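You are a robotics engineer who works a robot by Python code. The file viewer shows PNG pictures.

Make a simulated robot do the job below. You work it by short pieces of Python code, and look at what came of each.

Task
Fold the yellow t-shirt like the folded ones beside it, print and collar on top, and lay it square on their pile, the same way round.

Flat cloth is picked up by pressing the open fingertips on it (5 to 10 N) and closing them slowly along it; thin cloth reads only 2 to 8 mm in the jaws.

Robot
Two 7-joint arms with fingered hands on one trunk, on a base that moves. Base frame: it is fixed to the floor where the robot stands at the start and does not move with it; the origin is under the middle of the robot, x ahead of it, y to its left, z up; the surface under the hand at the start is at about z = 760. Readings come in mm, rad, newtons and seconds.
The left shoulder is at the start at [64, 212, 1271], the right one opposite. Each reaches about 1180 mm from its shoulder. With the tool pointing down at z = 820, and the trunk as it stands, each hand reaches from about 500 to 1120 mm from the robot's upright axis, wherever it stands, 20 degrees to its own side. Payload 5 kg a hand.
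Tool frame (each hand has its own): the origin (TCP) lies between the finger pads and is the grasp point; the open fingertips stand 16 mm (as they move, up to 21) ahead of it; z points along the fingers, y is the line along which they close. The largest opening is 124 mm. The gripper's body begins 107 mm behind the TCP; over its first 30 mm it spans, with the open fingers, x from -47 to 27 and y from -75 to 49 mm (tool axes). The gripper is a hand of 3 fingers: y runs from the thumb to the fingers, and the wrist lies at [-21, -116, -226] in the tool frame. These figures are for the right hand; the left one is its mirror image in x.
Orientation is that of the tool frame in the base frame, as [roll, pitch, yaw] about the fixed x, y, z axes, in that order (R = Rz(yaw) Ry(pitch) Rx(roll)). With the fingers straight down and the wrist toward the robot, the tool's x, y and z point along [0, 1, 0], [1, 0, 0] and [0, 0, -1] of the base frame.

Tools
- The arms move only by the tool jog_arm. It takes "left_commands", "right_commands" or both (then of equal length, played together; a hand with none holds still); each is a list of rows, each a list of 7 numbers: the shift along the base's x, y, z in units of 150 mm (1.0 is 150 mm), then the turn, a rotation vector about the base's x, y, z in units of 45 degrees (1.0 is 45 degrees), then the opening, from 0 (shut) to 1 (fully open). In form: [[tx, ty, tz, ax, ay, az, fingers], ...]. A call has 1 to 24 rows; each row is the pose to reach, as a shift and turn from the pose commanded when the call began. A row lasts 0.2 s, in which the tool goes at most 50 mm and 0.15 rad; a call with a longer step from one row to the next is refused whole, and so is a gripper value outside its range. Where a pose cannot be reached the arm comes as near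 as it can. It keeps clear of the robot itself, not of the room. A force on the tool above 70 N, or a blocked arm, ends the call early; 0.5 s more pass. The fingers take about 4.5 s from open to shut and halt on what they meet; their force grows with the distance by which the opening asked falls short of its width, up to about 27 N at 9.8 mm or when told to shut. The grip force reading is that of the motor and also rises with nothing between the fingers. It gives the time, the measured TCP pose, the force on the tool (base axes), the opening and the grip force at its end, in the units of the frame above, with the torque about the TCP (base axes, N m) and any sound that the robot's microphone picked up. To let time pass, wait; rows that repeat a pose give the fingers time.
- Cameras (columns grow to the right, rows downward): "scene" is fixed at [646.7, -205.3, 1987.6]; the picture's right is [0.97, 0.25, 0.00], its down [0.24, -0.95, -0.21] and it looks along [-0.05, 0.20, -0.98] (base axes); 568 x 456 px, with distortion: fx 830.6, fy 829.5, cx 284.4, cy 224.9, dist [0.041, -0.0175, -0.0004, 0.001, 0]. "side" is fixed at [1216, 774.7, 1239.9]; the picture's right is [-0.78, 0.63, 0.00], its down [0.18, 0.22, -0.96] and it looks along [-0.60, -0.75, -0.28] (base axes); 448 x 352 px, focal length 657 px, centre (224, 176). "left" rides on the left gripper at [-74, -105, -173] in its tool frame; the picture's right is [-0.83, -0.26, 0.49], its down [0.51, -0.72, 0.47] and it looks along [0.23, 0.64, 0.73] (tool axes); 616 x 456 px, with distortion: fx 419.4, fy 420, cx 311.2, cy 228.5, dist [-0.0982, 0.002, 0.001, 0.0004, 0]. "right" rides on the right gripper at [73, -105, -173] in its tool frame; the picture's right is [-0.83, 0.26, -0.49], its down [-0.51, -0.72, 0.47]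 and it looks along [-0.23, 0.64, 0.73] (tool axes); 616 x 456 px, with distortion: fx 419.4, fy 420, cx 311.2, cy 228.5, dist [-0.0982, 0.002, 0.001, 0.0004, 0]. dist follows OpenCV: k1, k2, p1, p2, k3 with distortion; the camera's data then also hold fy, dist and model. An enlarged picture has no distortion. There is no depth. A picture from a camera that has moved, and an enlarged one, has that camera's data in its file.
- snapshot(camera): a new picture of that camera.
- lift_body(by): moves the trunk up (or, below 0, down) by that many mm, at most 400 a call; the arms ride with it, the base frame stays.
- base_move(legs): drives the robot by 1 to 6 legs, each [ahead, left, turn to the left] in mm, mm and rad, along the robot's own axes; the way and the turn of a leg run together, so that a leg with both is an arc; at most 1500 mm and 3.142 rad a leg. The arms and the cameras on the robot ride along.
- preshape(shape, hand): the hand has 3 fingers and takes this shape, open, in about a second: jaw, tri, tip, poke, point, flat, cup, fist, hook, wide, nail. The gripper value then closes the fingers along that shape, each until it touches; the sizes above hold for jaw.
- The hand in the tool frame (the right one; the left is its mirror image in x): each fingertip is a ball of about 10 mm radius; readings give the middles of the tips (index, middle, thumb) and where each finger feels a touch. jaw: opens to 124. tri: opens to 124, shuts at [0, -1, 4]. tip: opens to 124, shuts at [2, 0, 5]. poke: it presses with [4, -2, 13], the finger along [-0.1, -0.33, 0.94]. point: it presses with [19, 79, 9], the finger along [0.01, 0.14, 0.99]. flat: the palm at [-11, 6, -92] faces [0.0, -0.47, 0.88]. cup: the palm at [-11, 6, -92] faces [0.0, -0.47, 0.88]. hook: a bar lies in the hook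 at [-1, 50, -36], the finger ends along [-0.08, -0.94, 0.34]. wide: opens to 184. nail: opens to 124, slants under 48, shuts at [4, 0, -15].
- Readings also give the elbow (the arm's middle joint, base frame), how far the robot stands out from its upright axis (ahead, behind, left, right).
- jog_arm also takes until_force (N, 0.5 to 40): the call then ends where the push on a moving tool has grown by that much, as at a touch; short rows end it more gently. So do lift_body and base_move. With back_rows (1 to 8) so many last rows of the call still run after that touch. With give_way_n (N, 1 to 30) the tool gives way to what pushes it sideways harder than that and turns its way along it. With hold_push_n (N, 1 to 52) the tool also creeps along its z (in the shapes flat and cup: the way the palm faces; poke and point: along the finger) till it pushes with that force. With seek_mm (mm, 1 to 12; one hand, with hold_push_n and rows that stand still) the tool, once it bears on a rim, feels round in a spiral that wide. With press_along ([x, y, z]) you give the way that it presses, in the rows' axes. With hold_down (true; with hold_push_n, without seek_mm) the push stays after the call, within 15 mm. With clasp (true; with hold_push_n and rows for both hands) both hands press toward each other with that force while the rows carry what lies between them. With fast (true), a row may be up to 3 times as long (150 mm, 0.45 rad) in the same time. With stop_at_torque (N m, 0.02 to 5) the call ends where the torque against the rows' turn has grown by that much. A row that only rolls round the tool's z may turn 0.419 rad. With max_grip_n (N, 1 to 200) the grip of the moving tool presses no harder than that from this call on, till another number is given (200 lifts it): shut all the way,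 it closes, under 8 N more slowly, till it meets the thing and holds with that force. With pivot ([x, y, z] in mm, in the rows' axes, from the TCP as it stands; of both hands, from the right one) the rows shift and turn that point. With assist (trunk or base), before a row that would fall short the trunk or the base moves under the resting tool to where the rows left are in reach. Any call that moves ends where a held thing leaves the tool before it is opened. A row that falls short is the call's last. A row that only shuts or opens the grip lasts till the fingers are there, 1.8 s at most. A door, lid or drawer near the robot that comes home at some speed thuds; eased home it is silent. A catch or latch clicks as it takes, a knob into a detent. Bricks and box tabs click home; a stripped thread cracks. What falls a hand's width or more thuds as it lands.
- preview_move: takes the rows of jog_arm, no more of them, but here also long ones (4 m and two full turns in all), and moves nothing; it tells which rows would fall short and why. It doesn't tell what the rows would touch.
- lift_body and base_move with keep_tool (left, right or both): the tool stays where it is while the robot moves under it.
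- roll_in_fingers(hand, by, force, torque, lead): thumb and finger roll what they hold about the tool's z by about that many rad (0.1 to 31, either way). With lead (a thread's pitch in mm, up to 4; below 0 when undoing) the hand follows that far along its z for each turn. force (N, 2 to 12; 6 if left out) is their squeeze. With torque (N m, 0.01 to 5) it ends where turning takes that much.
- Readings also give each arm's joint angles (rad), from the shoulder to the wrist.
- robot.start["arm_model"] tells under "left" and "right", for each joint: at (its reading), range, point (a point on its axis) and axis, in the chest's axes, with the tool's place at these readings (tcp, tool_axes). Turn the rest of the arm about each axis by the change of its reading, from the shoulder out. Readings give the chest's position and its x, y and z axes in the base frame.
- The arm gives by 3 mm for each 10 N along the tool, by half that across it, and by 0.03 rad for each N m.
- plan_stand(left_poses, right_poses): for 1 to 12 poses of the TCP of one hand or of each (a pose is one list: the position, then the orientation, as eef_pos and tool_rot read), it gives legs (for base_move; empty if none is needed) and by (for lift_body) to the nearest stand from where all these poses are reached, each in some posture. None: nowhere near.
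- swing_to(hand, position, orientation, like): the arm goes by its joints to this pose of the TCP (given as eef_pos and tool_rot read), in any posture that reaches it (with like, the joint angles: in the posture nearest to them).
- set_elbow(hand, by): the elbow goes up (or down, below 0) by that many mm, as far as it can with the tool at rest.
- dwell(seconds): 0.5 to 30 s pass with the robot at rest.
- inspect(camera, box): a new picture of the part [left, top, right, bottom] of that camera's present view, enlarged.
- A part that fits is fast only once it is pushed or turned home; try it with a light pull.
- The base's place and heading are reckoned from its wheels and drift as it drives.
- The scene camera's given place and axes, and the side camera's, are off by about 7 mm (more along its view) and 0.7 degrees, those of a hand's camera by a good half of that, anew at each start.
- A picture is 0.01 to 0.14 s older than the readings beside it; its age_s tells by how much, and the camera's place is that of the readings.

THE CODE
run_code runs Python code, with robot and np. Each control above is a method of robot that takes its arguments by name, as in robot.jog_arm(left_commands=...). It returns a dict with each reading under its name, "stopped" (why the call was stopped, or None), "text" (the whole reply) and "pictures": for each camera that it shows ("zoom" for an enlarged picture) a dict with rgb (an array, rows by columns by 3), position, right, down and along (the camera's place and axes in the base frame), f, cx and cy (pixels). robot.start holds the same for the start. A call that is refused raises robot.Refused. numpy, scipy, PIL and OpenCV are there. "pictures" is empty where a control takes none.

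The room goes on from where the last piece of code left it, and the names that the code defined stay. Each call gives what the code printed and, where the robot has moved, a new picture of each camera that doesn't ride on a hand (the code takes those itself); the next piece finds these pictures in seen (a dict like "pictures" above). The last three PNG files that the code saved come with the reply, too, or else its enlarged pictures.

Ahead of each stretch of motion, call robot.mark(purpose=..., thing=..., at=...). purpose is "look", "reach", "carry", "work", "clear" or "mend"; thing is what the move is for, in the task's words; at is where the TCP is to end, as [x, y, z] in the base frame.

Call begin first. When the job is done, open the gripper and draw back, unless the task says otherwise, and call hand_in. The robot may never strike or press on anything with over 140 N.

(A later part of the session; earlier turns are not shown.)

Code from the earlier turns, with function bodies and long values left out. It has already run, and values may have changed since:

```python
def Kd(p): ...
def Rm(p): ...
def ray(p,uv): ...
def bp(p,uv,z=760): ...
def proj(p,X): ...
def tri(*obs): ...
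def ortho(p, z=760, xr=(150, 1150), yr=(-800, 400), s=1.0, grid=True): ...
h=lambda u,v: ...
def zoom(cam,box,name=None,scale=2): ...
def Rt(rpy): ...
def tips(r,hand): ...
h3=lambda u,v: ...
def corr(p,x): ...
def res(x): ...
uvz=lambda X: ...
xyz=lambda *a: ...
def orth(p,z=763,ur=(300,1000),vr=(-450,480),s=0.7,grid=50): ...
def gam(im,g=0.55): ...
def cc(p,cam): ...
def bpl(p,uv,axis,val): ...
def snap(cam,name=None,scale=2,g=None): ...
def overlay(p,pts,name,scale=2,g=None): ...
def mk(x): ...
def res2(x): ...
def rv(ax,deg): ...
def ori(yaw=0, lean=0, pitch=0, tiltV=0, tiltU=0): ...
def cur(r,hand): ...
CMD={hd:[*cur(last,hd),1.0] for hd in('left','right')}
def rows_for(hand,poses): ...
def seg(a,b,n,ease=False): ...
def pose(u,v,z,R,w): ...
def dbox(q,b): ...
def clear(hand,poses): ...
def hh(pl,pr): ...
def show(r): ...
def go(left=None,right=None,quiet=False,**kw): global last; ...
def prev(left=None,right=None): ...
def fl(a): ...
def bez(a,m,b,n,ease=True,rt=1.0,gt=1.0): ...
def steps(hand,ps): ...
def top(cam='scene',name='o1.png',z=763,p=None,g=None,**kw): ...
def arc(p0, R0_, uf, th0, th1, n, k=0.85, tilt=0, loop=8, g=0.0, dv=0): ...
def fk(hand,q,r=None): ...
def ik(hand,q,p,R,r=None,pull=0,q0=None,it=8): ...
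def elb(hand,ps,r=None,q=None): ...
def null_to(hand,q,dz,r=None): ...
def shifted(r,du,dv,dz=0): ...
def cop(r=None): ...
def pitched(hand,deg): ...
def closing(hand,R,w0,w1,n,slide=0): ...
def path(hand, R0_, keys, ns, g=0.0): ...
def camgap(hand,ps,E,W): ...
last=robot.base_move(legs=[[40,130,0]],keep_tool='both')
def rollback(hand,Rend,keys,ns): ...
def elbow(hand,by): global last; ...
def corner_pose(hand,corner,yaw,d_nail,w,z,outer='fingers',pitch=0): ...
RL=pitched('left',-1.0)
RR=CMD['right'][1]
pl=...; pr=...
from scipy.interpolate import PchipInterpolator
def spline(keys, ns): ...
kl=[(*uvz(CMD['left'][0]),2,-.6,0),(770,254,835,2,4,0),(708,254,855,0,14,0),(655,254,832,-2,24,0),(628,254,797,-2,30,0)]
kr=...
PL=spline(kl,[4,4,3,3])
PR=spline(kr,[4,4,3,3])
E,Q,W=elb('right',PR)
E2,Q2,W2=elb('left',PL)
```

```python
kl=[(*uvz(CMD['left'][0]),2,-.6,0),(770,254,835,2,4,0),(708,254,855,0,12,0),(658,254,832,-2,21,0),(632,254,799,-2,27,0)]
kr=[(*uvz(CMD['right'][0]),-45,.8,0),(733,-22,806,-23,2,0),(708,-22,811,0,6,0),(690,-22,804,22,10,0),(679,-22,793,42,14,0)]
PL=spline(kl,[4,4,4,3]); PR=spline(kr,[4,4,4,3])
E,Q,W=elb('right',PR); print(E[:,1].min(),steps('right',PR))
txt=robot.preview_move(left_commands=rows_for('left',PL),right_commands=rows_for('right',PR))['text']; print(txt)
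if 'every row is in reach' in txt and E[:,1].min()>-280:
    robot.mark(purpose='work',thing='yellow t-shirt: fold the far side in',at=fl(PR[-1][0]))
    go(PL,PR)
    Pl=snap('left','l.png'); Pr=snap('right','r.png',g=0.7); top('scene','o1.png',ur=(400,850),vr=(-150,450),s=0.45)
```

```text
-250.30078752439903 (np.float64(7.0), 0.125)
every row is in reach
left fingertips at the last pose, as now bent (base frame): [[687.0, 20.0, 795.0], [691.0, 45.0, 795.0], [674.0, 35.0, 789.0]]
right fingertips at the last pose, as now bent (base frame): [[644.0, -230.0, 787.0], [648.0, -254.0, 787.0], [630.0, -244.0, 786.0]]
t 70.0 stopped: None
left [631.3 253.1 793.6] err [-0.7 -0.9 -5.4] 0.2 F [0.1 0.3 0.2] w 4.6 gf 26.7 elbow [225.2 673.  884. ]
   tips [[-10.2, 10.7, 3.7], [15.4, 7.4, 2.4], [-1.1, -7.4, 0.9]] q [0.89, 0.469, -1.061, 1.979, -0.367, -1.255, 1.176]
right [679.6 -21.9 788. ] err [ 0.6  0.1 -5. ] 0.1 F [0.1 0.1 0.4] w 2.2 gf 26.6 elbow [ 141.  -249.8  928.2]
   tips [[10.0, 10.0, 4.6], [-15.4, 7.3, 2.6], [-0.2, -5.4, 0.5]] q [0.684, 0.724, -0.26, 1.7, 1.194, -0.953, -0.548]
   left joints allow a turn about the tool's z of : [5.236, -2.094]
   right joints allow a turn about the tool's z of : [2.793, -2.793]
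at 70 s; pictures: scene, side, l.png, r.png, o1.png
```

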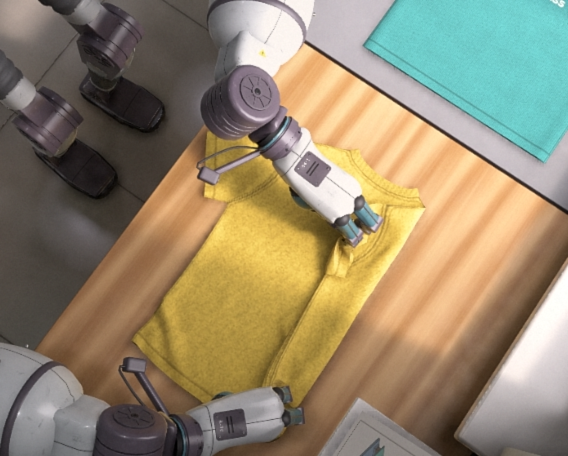

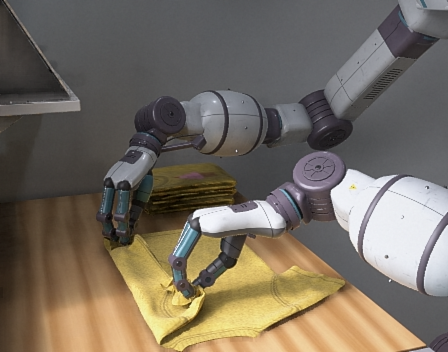

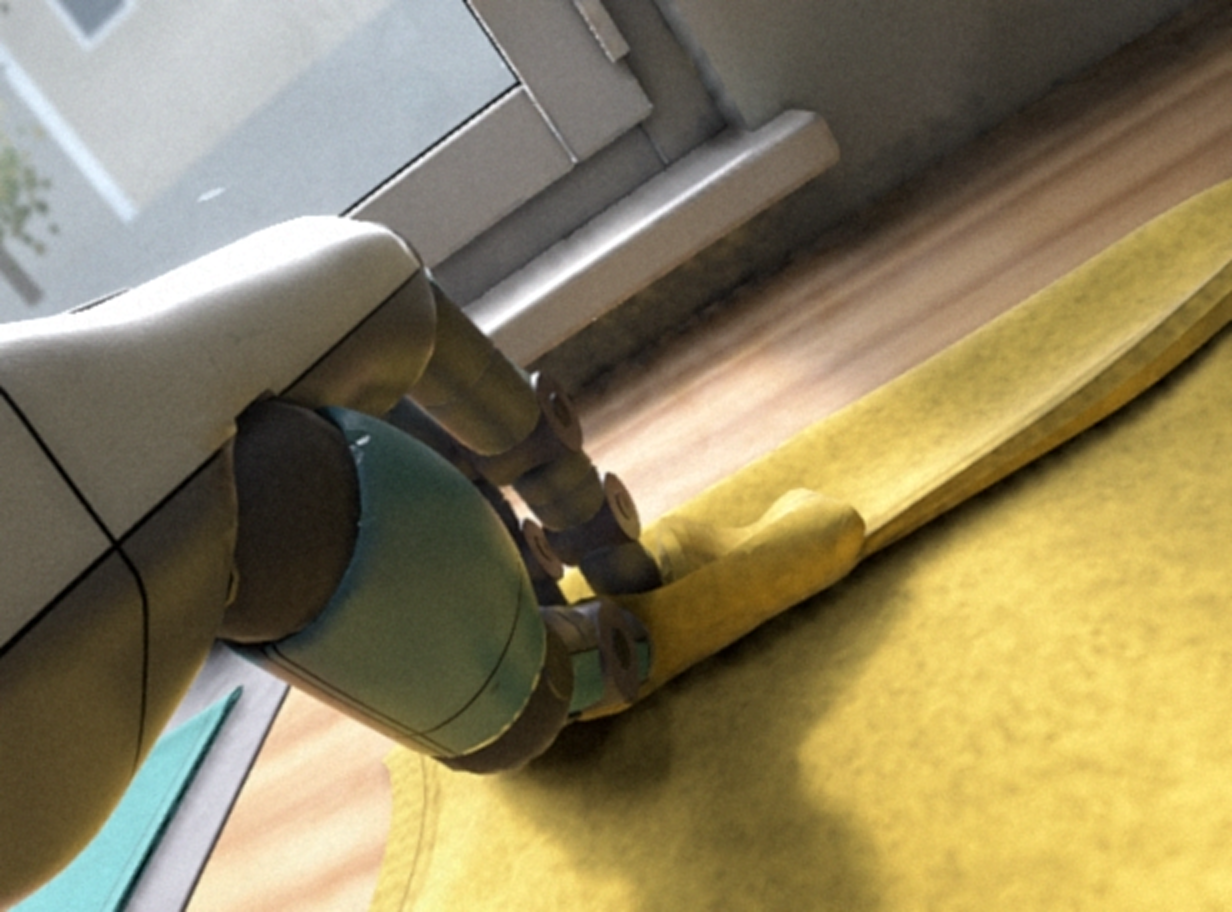

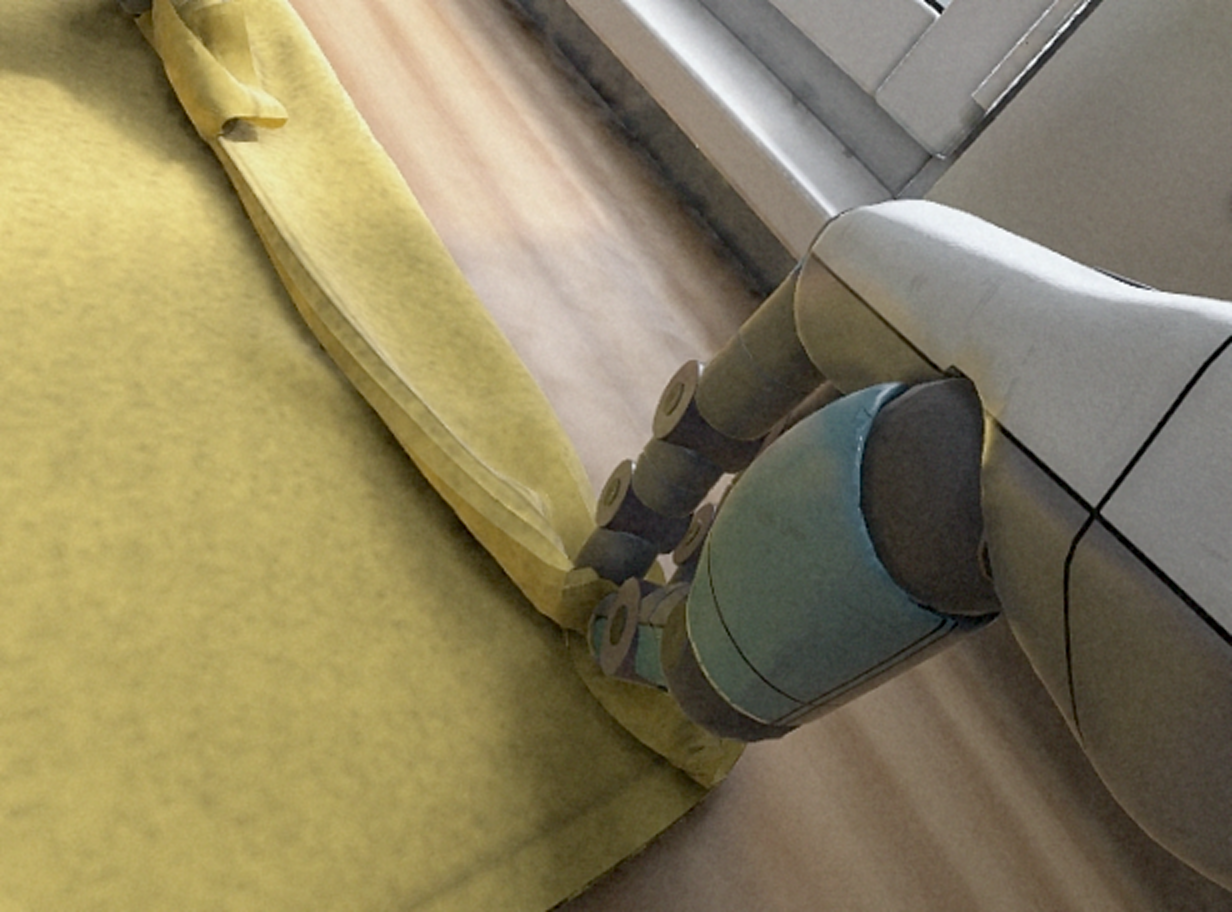

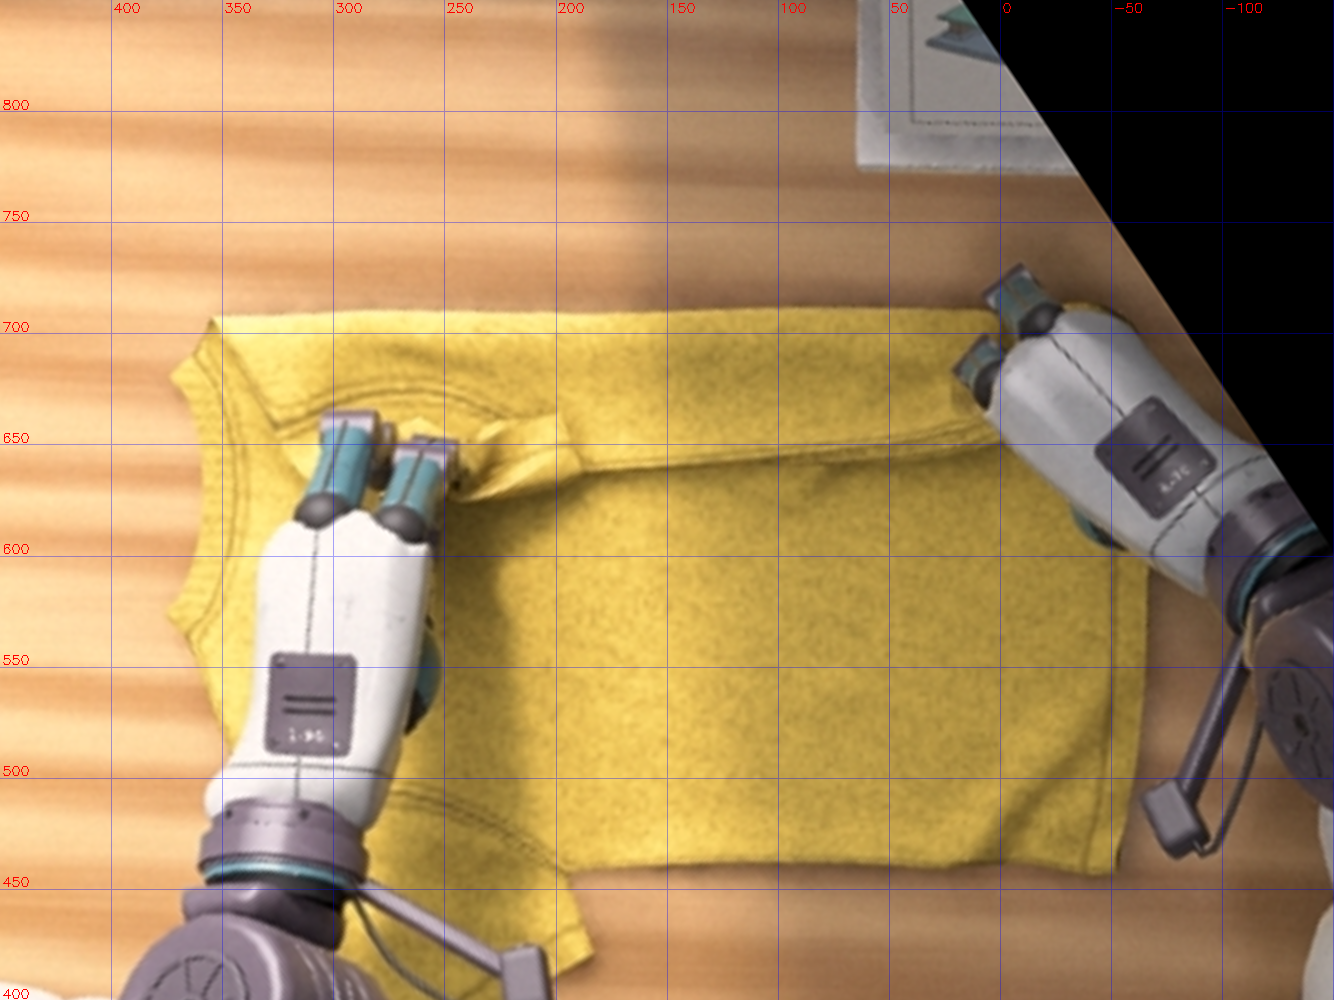

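```python
for hd in('left','right'): CMD[hd][0]=cur(last,hd)[0]
robot.mark(purpose='work',thing='yellow t-shirt: let go and smooth the far flap',at=fl(xyz(625,-65,790)))
kl=[(*uvz(CMD['left'][0]),-2,27,0),(618,253,789,-2,-6,28),(540,253,786,-2,-8,36)]
kr=[(*uvz(CMD['right'][0]),42,14,2),(669,-31,790,42,-6,28),(625,-66,789,42,-8,36)]
PL=spline(kl,[7,8]); PR=spline(kr,[7,8])
E,Q,W=elb('right',PR); print(E[:,1].min(),steps('left',PL),steps('right',PR),clear('right',PR))
if E[:,1].min()>-295:
    go(PL,PR)
    Pl=snap('left','l.png'); Pr=snap('right','r.png',g=0.7); top('scene','o1.png',ur=(400,850),vr=(-150,450),s=0.45)
else: print(E)
```

```text
-282.65105442617954 (np.float64(13.7), 0.118) (np.float64(9.5), 0.071) {'shelf': 71, 'table': 42, 'pile': 61}
t 73.6 stopped: None
left [539.6 253.3 786.4] err [-0.4  0.3  0.4] 0.3 F [ 0.2  0.1 -0.1] w 36.4 gf 0.0 elbow [258.7 652.8 894.9]
   tips [[-10.3, 26.7, 5.2], [16.3, 27.1, 5.5], [-0.2, -27.9, 3.2]] q [0.96, 0.421, -0.96, 2.032, 0.269, -1.672, 0.998]
right [625.3 -66.1 789.1] err [ 0.3 -0.1  0.1] 0.4 F [-0.2 -0.1  0.3] w 35.6 gf 0.0 elbow [ 162.  -282.8  970.1]
   tips [[9.4, 26.9, 5.7], [-14.9, 28.4, 4.7], [0.5, -28.0, 2.6]] q [0.78, 0.829, -0.379, 1.754, 1.07, -1.269, -0.34]
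   left joints allow a turn about the tool's z of : [4.189, -0.524]
   right joints allow a turn about the tool's z of : [2.967, -2.967]
at 74 s; pictures: scene, side, l.png, r.png, o1.png
```

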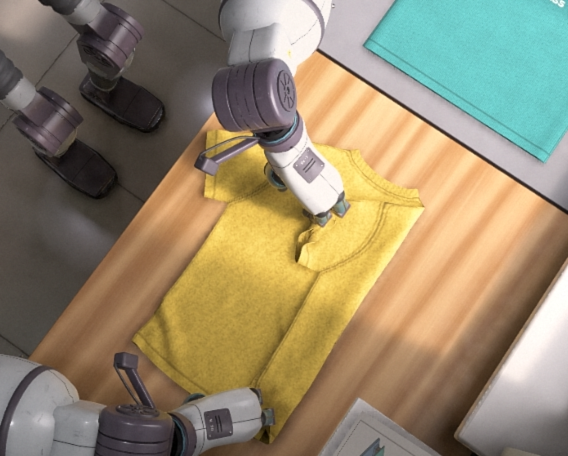

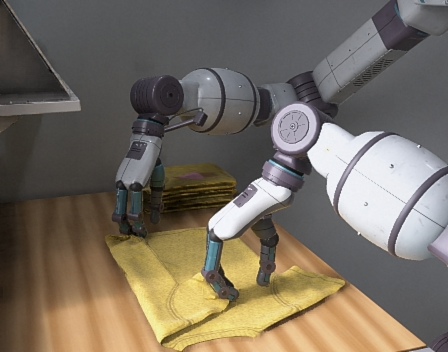

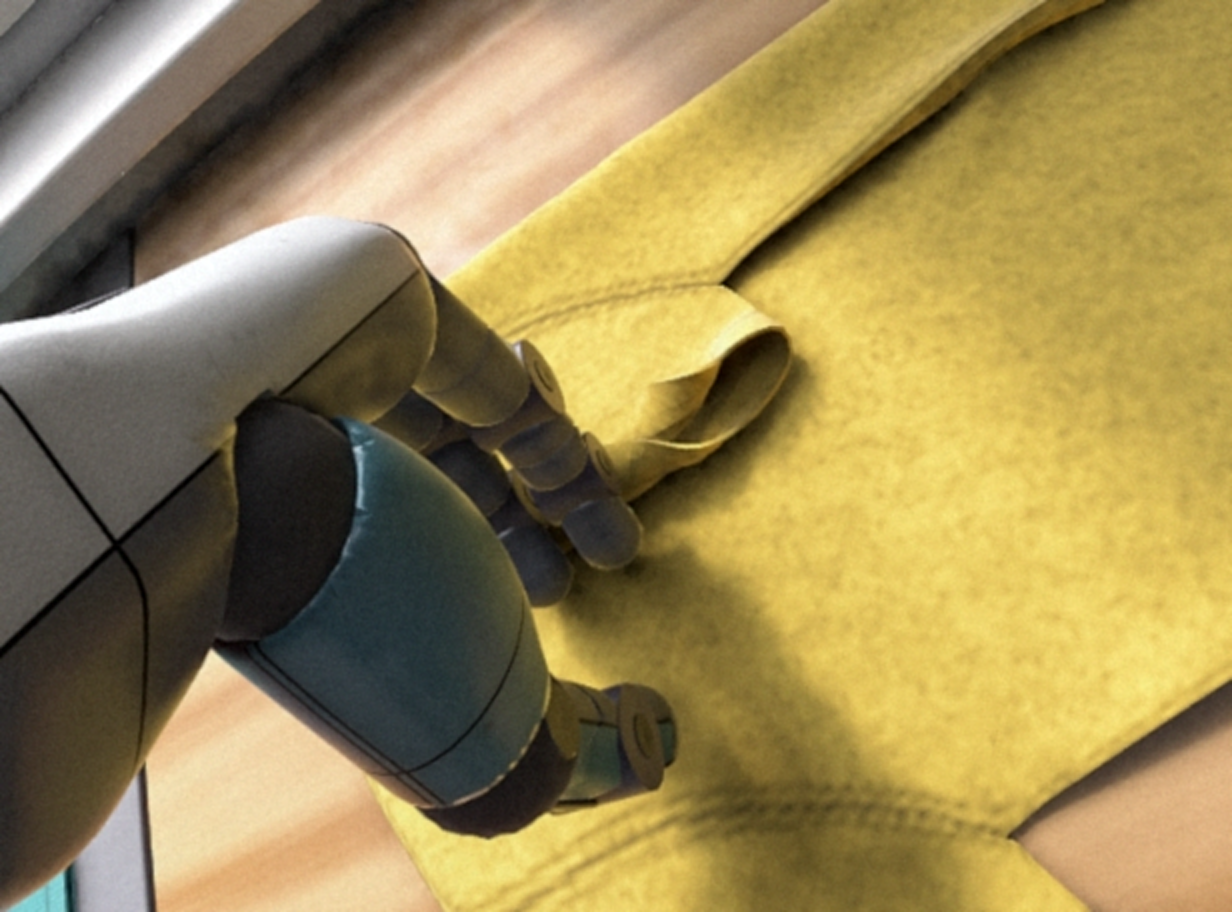

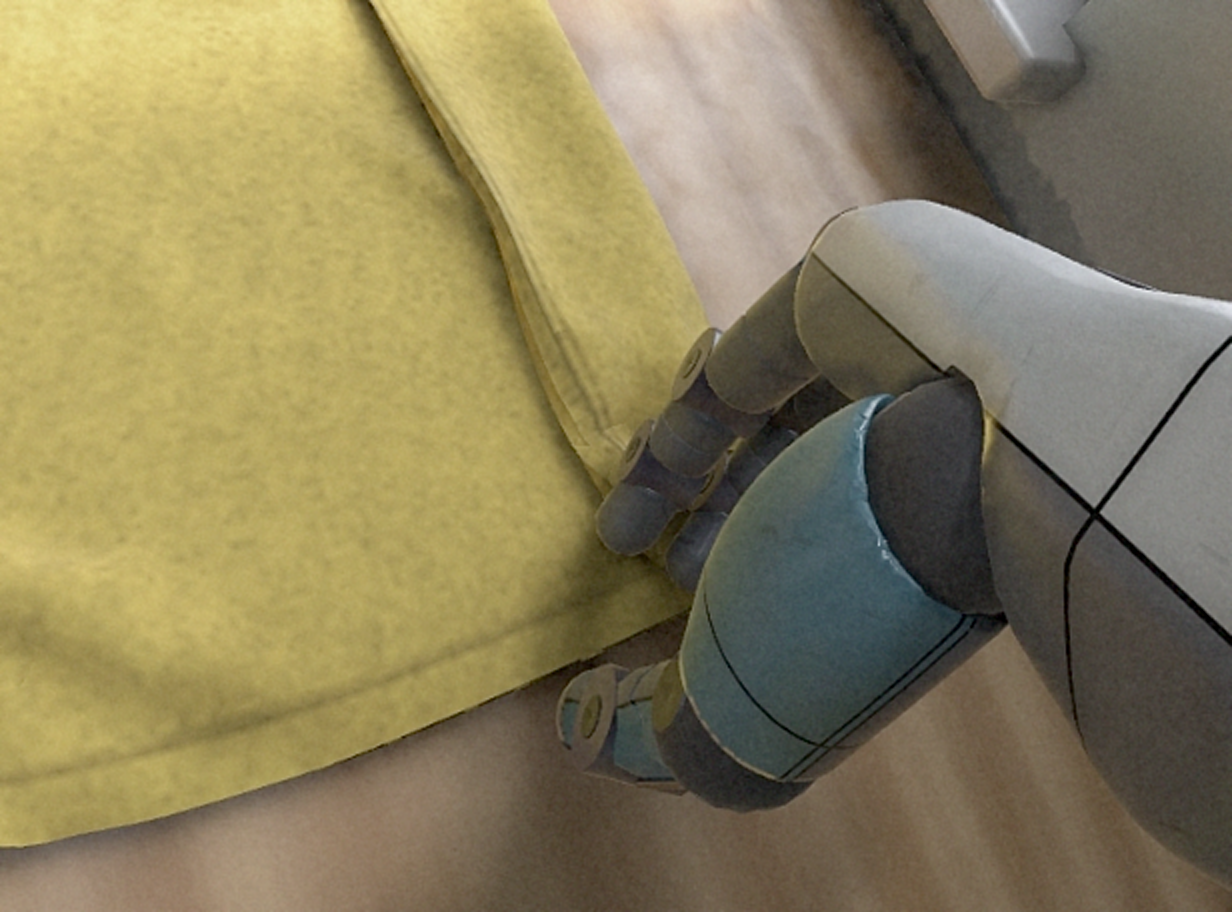

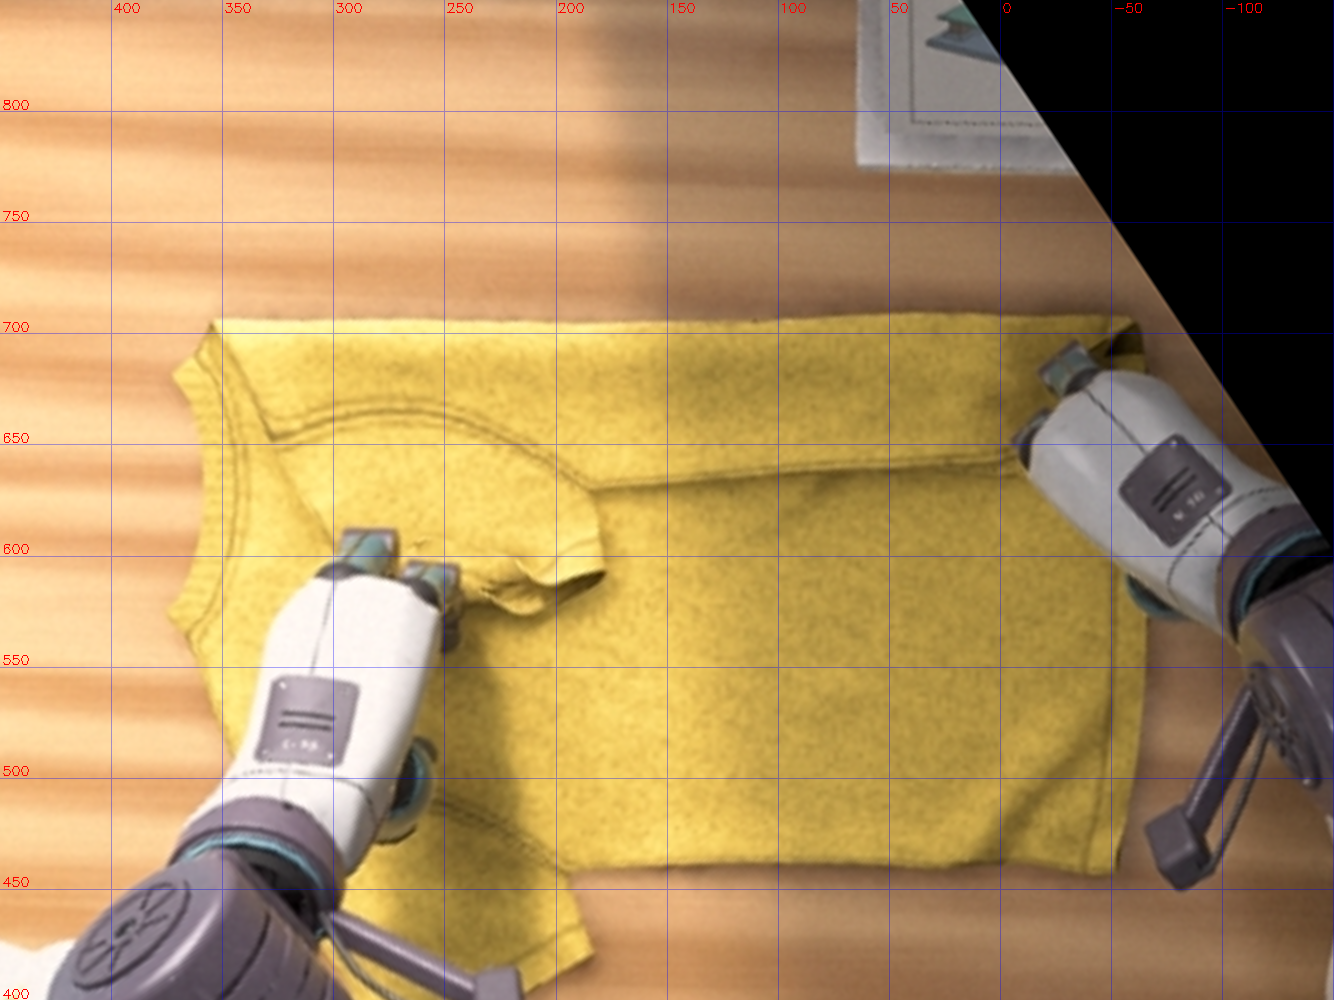

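```python
hl=corner_pose('left',(367,268),-14,8,46,797,outer='thumb',pitch=-0.4); hr=corner_pose('right',(457,-52),45,7,40,800,outer='thumb',pitch=0.8)
print(uvz(hl[0]),uvz(hr[0]))
kl=[(*uvz(CMD['left'][0]),-2,-8,36),(505,254,786,-3,-8,38),(455,256,812,-9,-4,44),(*uvz(hl[0]),-14,-.4,46)]
kr=[(*uvz(CMD['right'][0]),42,-8,36),(600,-80,790,42,-8,37),(540,-55,815,44,-3,39),(*uvz(hr[0]),45,.8,40)]
PL=spline(kl,[3,3,3]); PR=spline(kr,[3,3,3])
fl_=spline([(*uvz(hl[0]),-14,0,0),(470,258,850,-7,0,0),(539,258,880,0,-3,0),(610,258,845,7,-6,0),(645,258,795,14,-8,0),(720,262,786,14,8,30)],[4,4,4,3,6])
fr_=spline([(*uvz(hr[0]),45,0,0),(513,-15,806,23,0,0),(539,-15,811,0,-3,0),(560,-15,804,-22,-6,0),(572,-15,793,-42,-8,0),(625,-60,789,-42,8,30)],[4,4,4,3,6])
np.set_printoptions(precision=2)
E,Q,W=elb('left',PL+fl_)
for i in(8,16,23,29): print('L',E[i].round(),Q[i])
for dz in(-60,-90,-110):
    q=null_to('right',last['right_joint angles'],dz); E,Q,W=elb('right',PR+fr_,q=q); print(dz,q[5])
    for i in(8,16,23,29): print('  R',E[i].round(),Q[i])
np.set_printoptions(precision=1)
print(hh(PL+fl_,PR+fr_)); prev(PL,PR)
```

```text
[411.6 256.9 797. ] [486.7 -22.3 800. ]
L [193. 712. 890.] [ 0.83  0.56 -1.1   2.35  0.1  -1.61  0.99]
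L [286. 645. 911.] [ 1.03  0.4  -0.91  2.17  0.26 -1.84  1.02]
L [304. 597. 907.] [ 1.05  0.3  -0.88  1.78  0.22 -1.72  1.1 ]
L [312. 597. 914.] [ 1.08  0.3  -0.96  1.68 -0.02 -1.51  1.16]
-60 -1.4447690598083534
  R [  10. -238.  895.] [ 0.32  0.67  0.04  2.14  1.   -1.33 -0.43]
  R [  57. -140.  837.] [ 0.44  0.43 -0.02  2.18  0.34 -1.55  0.26]
  R [117. -40. 813.] [ 0.57  0.22 -0.07  2.05 -0.14 -1.82  0.75]
  R [107. -67. 817.] [ 0.55  0.28 -0.12  1.99 -0.3  -1.56  0.82]
-90 -1.5488843024653494
  R [  13. -173.  851.] [ 0.34  0.5   0.14  2.14  0.93 -1.48 -0.54]
  R [ 59. -73. 812.] [ 0.44  0.28  0.07  2.18  0.27 -1.61  0.1 ]
  R [117.  25. 803.] [ 0.57  0.07  0.03  2.05 -0.26 -1.79  0.6 ]
  R [104.  -4. 804.] [ 0.54  0.13 -0.01  1.99 -0.38 -1.51  0.68]
-110 -1.6292255787056629
  R [  22. -118.  825.] [ 0.36  0.36  0.22  2.14  0.87 -1.59 -0.63]
  R [ 65. -16. 800.] [ 0.46  0.15  0.15  2.18  0.2  -1.64 -0.03]
  R [121.  79. 803.] [ 0.58 -0.05  0.12  2.05 -0.35 -1.75  0.47]
  R [106.  51. 800.] [ 0.54  0.01  0.08  1.99 -0.45 -1.46  0.56]
29
every row is in reach
left fingertips at the last pose, as now bent (base frame): [[490.0, 87.0, 792.0], [504.0, 108.0, 792.0], [449.0, 124.0, 795.0]]
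right fingertips at the last pose, as now bent (base frame): [[473.0, -160.0, 795.0], [485.0, -182.0, 795.0], [428.0, -192.0, 797.0]]
at 74 s; pictures: scene, side
```

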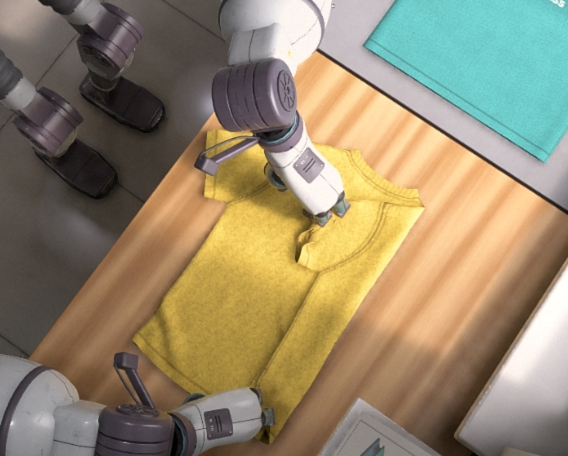

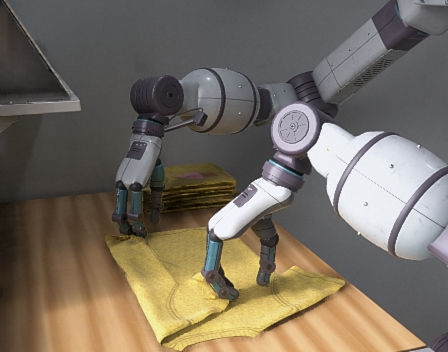

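```python
robot.mark(purpose='reach',thing='yellow t-shirt: near sleeve tip and near hem corner',at=fl(hr[0]))
elbow('right',-65)
E,Q,W=elb('right',PR); print(E[:,1].min(),steps('left',PL),steps('right',PR))
if E[:,1].min()>-275:
    go(PL,PR)
    Pl=snap('left'); Pr=snap('right')
    for hd,p,nm in(('left',Pl,'a1.png'),('right',Pr,'a2.png')):
        T=tips(last,hd); print(hd,uvz(T)); Td=T.copy(); Td[:,2]=762 if hd=='left' else 765
        overlay(cc(p,hd),np.vstack([T,Td]),nm,g=0.9)
    top('scene','o1.png',ur=(330,780),vr=(-150,450),s=0.45)
```

```text
elbow [ 158.8 -209.7  900.9] [0.707, 0.611, -0.124, 1.756, 0.906, -1.477, -0.476] None
-231.88088285117934 (np.float64(21.6), 0.05) (np.float64(27.0), 0.039)
t 77.5 stopped: None
left [411.4 256.8 797.4] err [-0.2 -0.   0.4] 0.1 F [0.5 0.1 0. ] w 44.6 gf 0.0 elbow [194.4 713.1 890. ]
   tips [[-9.4, 31.6, 5.1], [15.8, 32.2, 4.9], [0.1, -34.3, 3.9]] q [0.834, 0.565, -1.1, 2.349, 0.103, -1.613, 0.991]
right [486.3 -22.2 800.3] err [-0.4  0.1  0.3] 0.2 F [-0.2 -0.5  0.2] w 39.2 gf 0.0 elbow [   9.7 -221.8  882.2]
   tips [[7.9, 29.0, 4.5], [-15.4, 29.7, 4.5], [-0.4, -30.1, 3.0]] q [0.321, 0.625, 0.068, 2.138, 0.986, -1.368, -0.457]
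   left joints allow a turn about the tool's z of : [4.712, -1.571]
   right joints allow a turn about the tool's z of : [2.793, -3.316]
left [[439.8 240.1 792.1]
 [446.4 264.4 792.3]
 [378.1 265.2 793.7]]
right [[501.4   3.9 796.2]
 [518.3 -12.1 796.2]
 [465.3 -43.6 796.9]]
at 78 s; pictures: scene, side, a1.png, a2.png, o1.png
```

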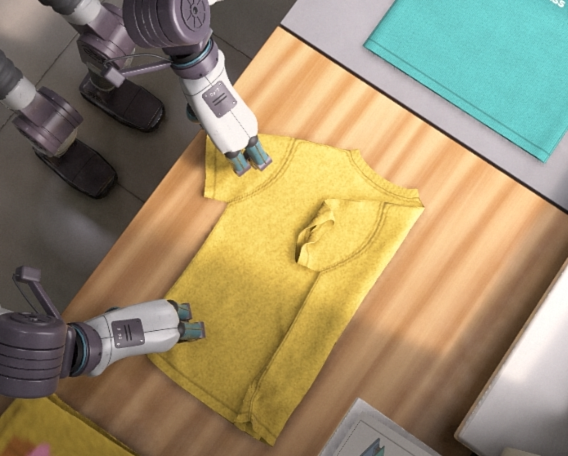

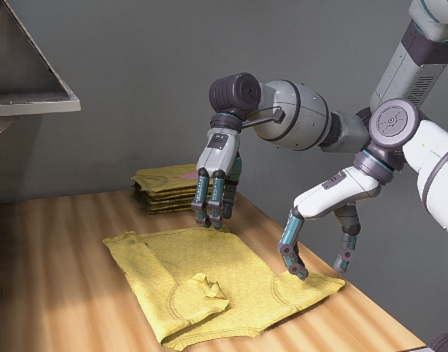

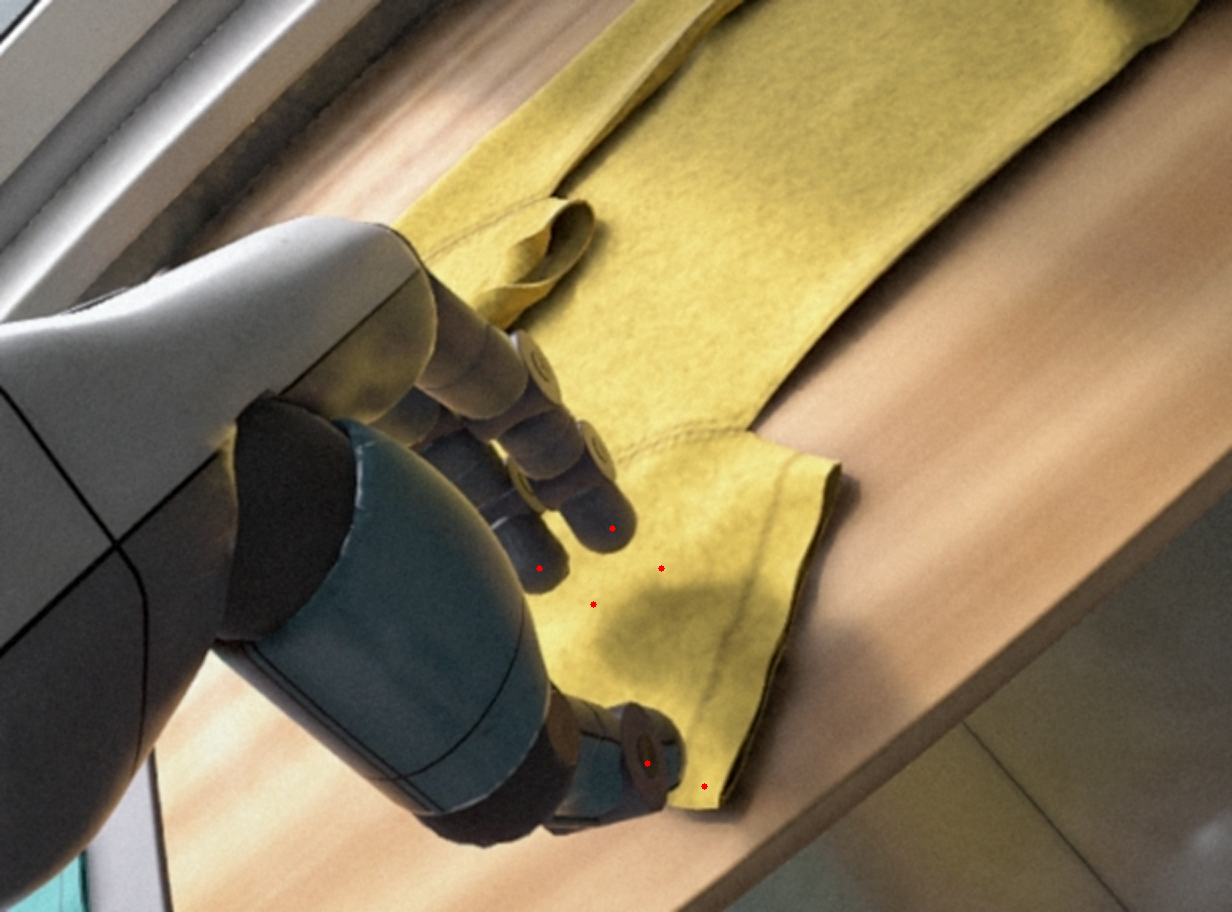

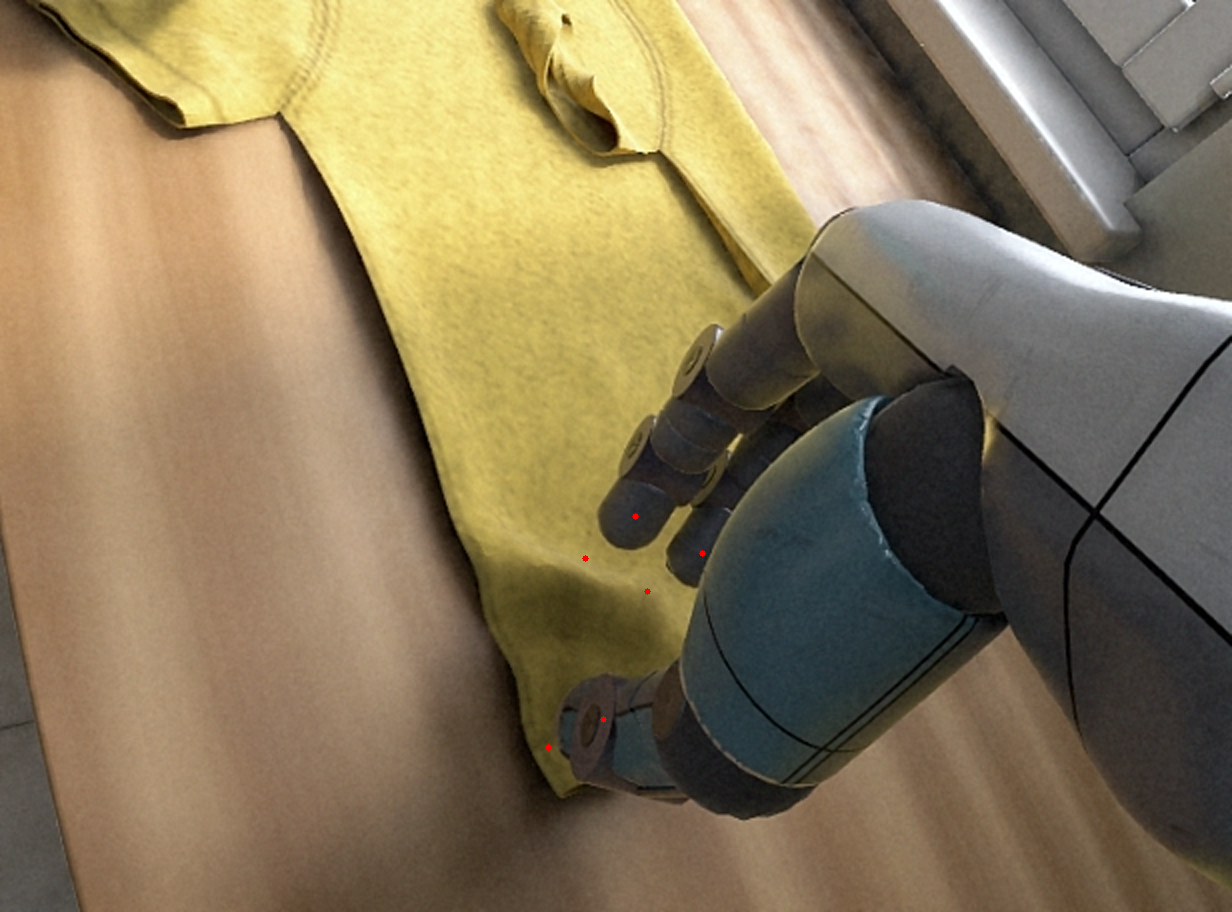

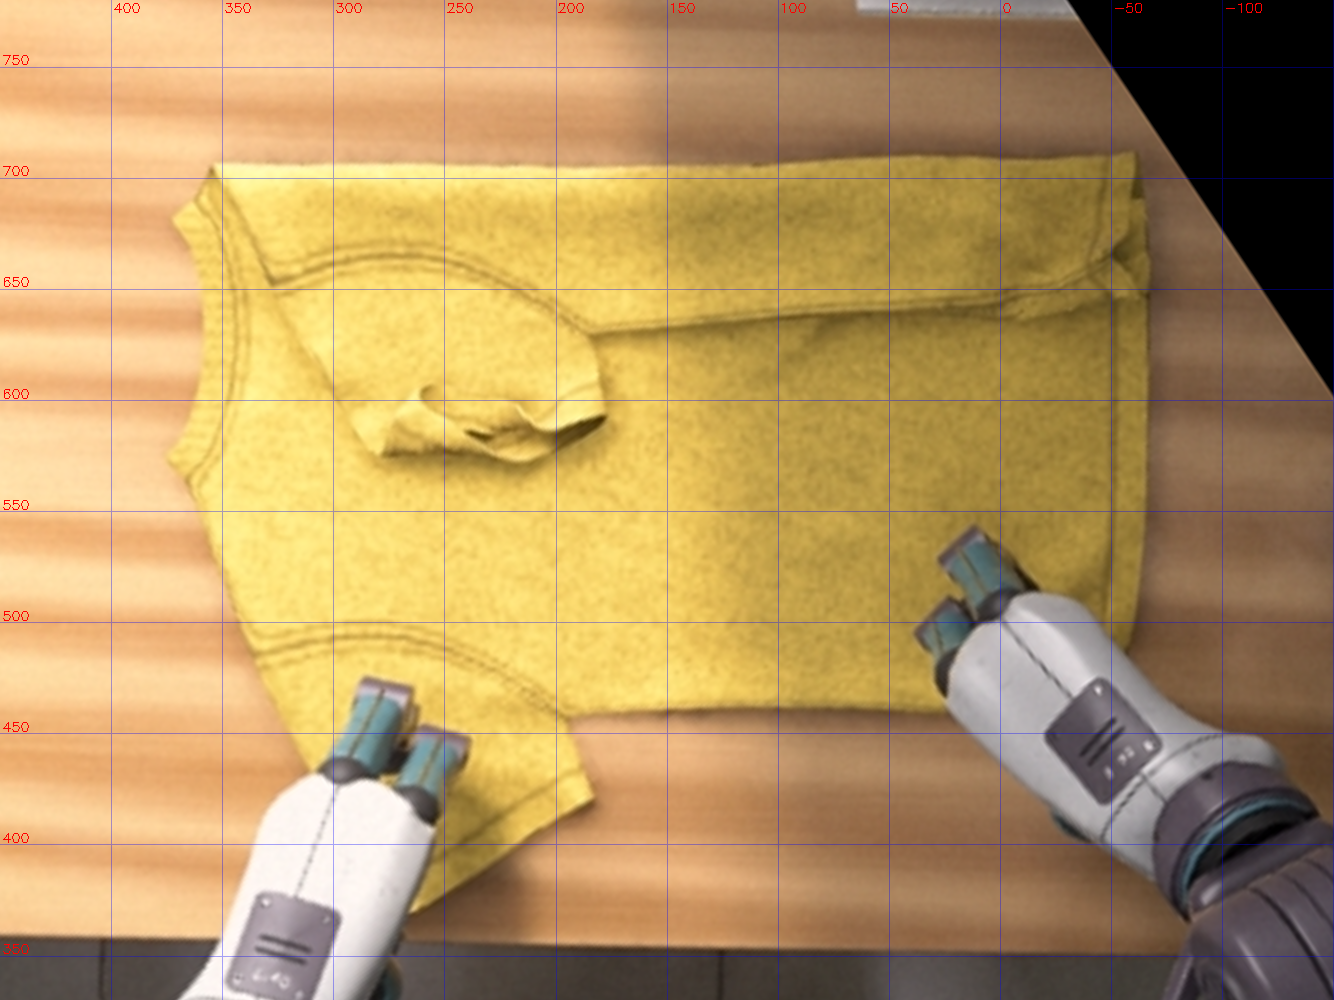

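```python
TQ0={hd:(np.array(last[hd+'_wrist_force']),np.array(last[hd+'_wrist_torque'])) for hd in('left','right')}
RL,RR=CMD['left'][1],CMD['right'][1]
gl=(hl[0]+xyz(3,-1,-17),RL,hl[2]); gr=(hr[0]+xyz(2,-2,-17),RR,hr[2])
go(seg(CMD['left'],gl,2)+[gl]*5,seg(CMD['right'],gr,2)+[gr]*5,hold_push_n=8); cop()
Pl=snap('left','l.png'); Pr=snap('right','r.png',g=0.9)
```

```text
t 79.4 stopped: None
left [413.6 255.8 775.9] err [0. 0. 0.] 0.4 F [-0.1 -0.1  7.7] w 44.8 gf 0.1 elbow [184.3 714.8 887.2]
   tips [[-8.1, 32.0, 5.0], [15.7, 33.0, 5.7], [0.1, -34.3, 3.9]] q [0.81, 0.569, -1.107, 2.313, 0.075, -1.559, 0.991]
right [488.1 -24.6 777.9] err [0. 0. 0.] 0.2 F [-0.3  0.5  8.6] w 39.0 gf 0.1 elbow [   4.6 -218.4  880.1]
   tips [[9.8, 29.8, 4.8], [-16.2, 29.2, 5.1], [0.3, -30.0, 4.6]] q [0.305, 0.616, 0.056, 2.101, 0.974, -1.328, -0.49]
   left_mean force : [0.62, 0.36, 8.42]
   right_mean force : [-0.37, 0.04, 8.14]
   right_touch : [None, None, [4.7, -35.2, 17.0]]
   left joints allow a turn about the tool's z of : [4.712, -1.571]
   right joints allow a turn about the tool's z of : [2.967, -3.316]
left F tool [-0.4 -0.5 -7.7] centre of push x,y 0.2 16.9
right F tool [ 0.8  0.8 -8.4] centre of push x,y -2.2 -16.5
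at 79 s; pictures: scene, side, l.png, r.png
```

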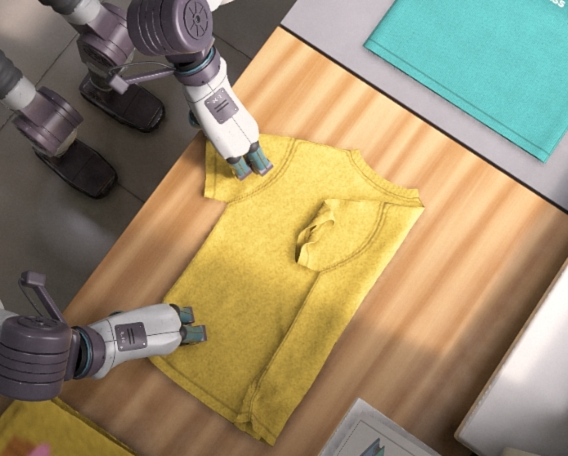

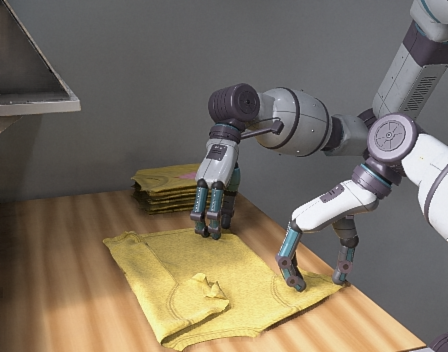

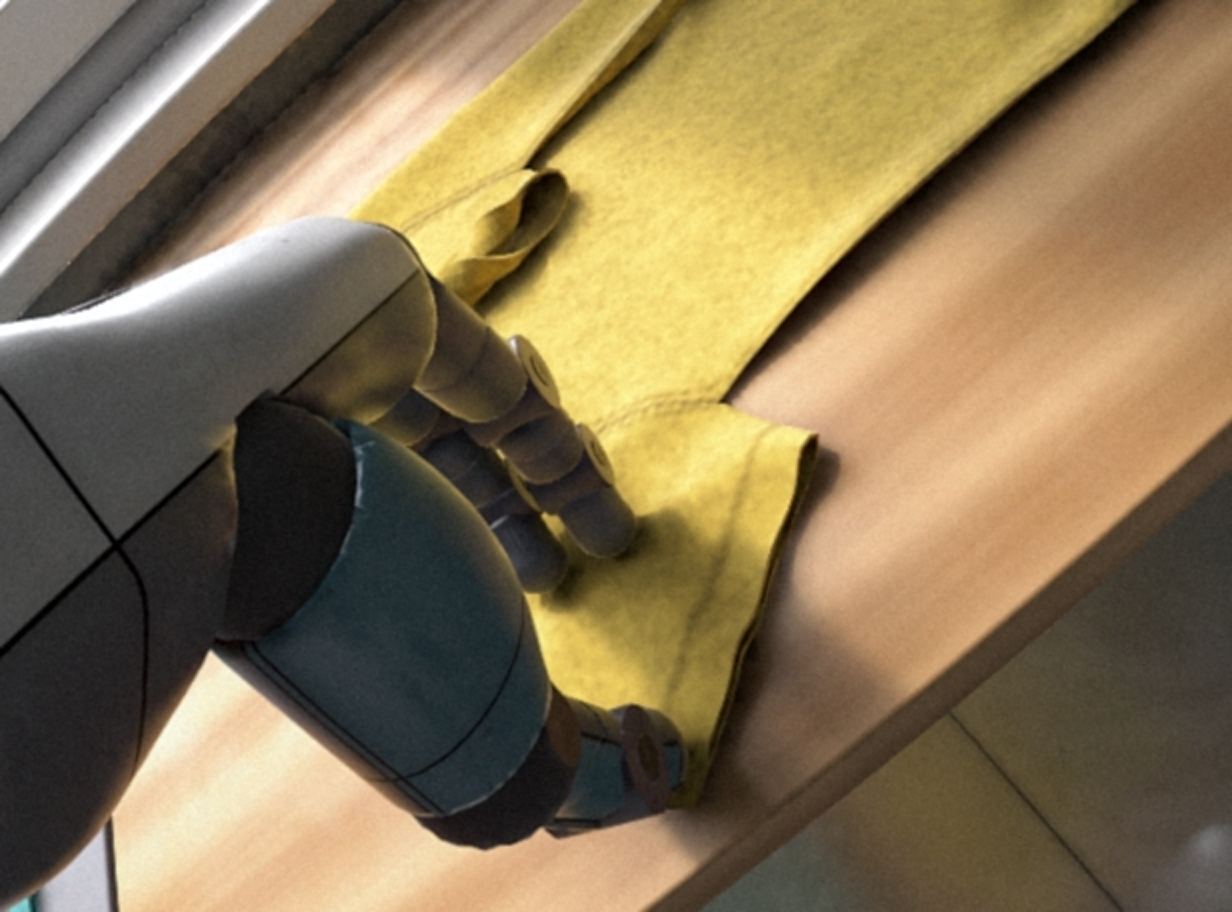

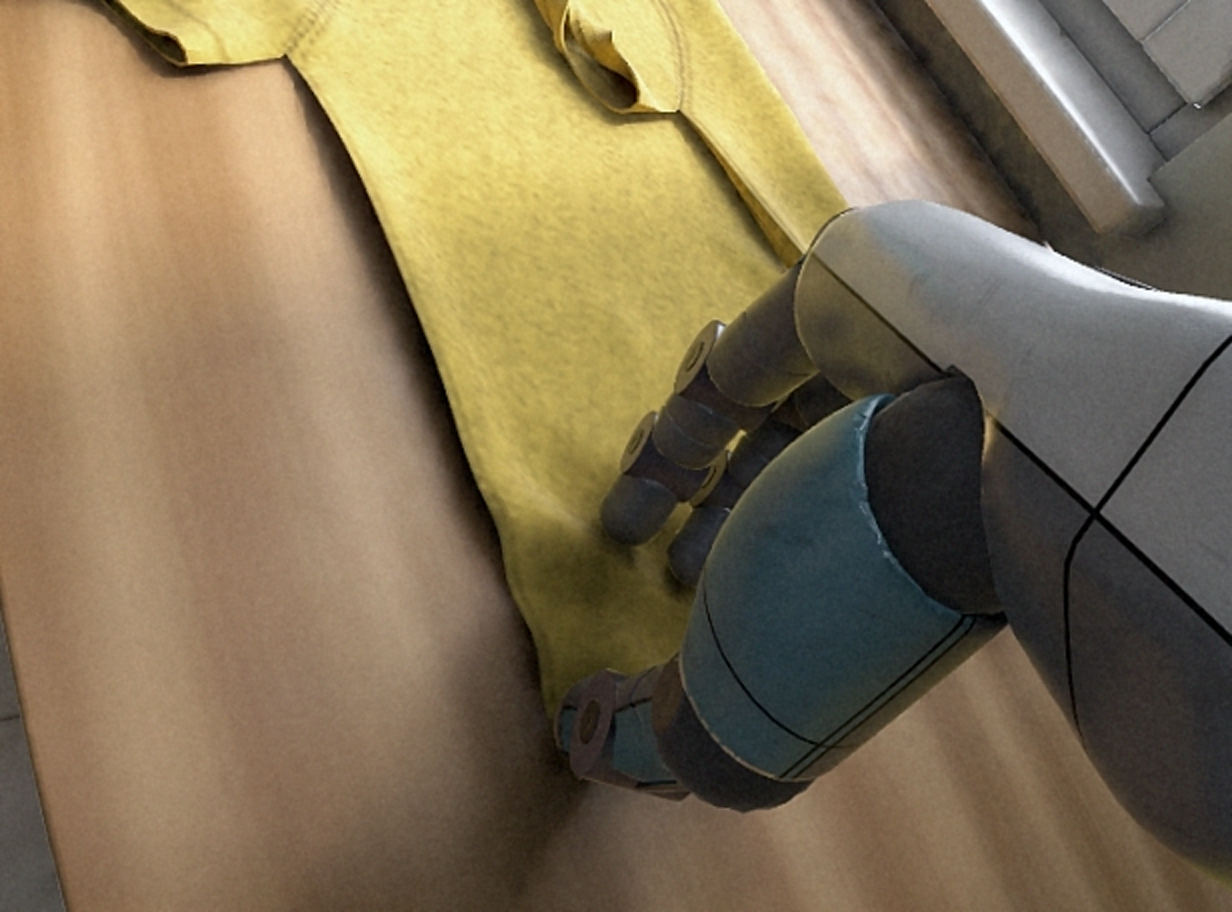

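```python
robot.mark(purpose='work',thing='yellow t-shirt: pinch up the near sleeve tip and hem corner',at=fl(xyz(497,-16,778)))
RL=pitched('left',0.5); RR=pitched('right',-0.2)
pl=closing('left',RL,45,18,7,1); pr=closing('right',RR,39,16,7,1)
go(pl,pr,hold_push_n=8); cop()
Pl=snap('left','l.png'); Pr=snap('right','r.png',g=0.9); Zz=zoom('side',[190,200,360,320],'z1.png')
```

```text
t 81.4 stopped: None
left [427.1 252.1 773.9] err [0. 0. 0.] 0.3 F [-0.2  0.  10.2] w 14.4 gf 1.6 elbow [190.1 710.5 887.1]
   tips [[-8.0, 11.3, 3.1], [14.9, 13.7, 3.5], [0.0, -12.1, 2.8]] q [0.82, 0.557, -1.098, 2.283, 0.086, -1.541, 0.981]
right [496.4 -16.4 776.1] err [0. 0. 0.] 0.2 F [-0.6 -0.7  9.9] w 14.0 gf 2.5 elbow [  13.5 -214.2  877.1]
   tips [[8.1, 12.1, 3.2], [-16.8, 13.4, 3.1], [1.1, -9.5, 0.5]] q [0.332, 0.607, 0.03, 2.089, 0.956, -1.33, -0.482]
   left joints allow a turn about the tool's z of : [4.712, -1.571]
   right joints allow a turn about the tool's z of : [2.967, -3.316]
left F tool [ -0.3  -0.7 -10.2] centre of push x,y 2.0 3.5
right F tool [ 0.1 -0.3 -9.7] centre of push x,y -3.9 -3.7
at 82 s; pictures: scene, side, l.png, r.png, z1.png
```

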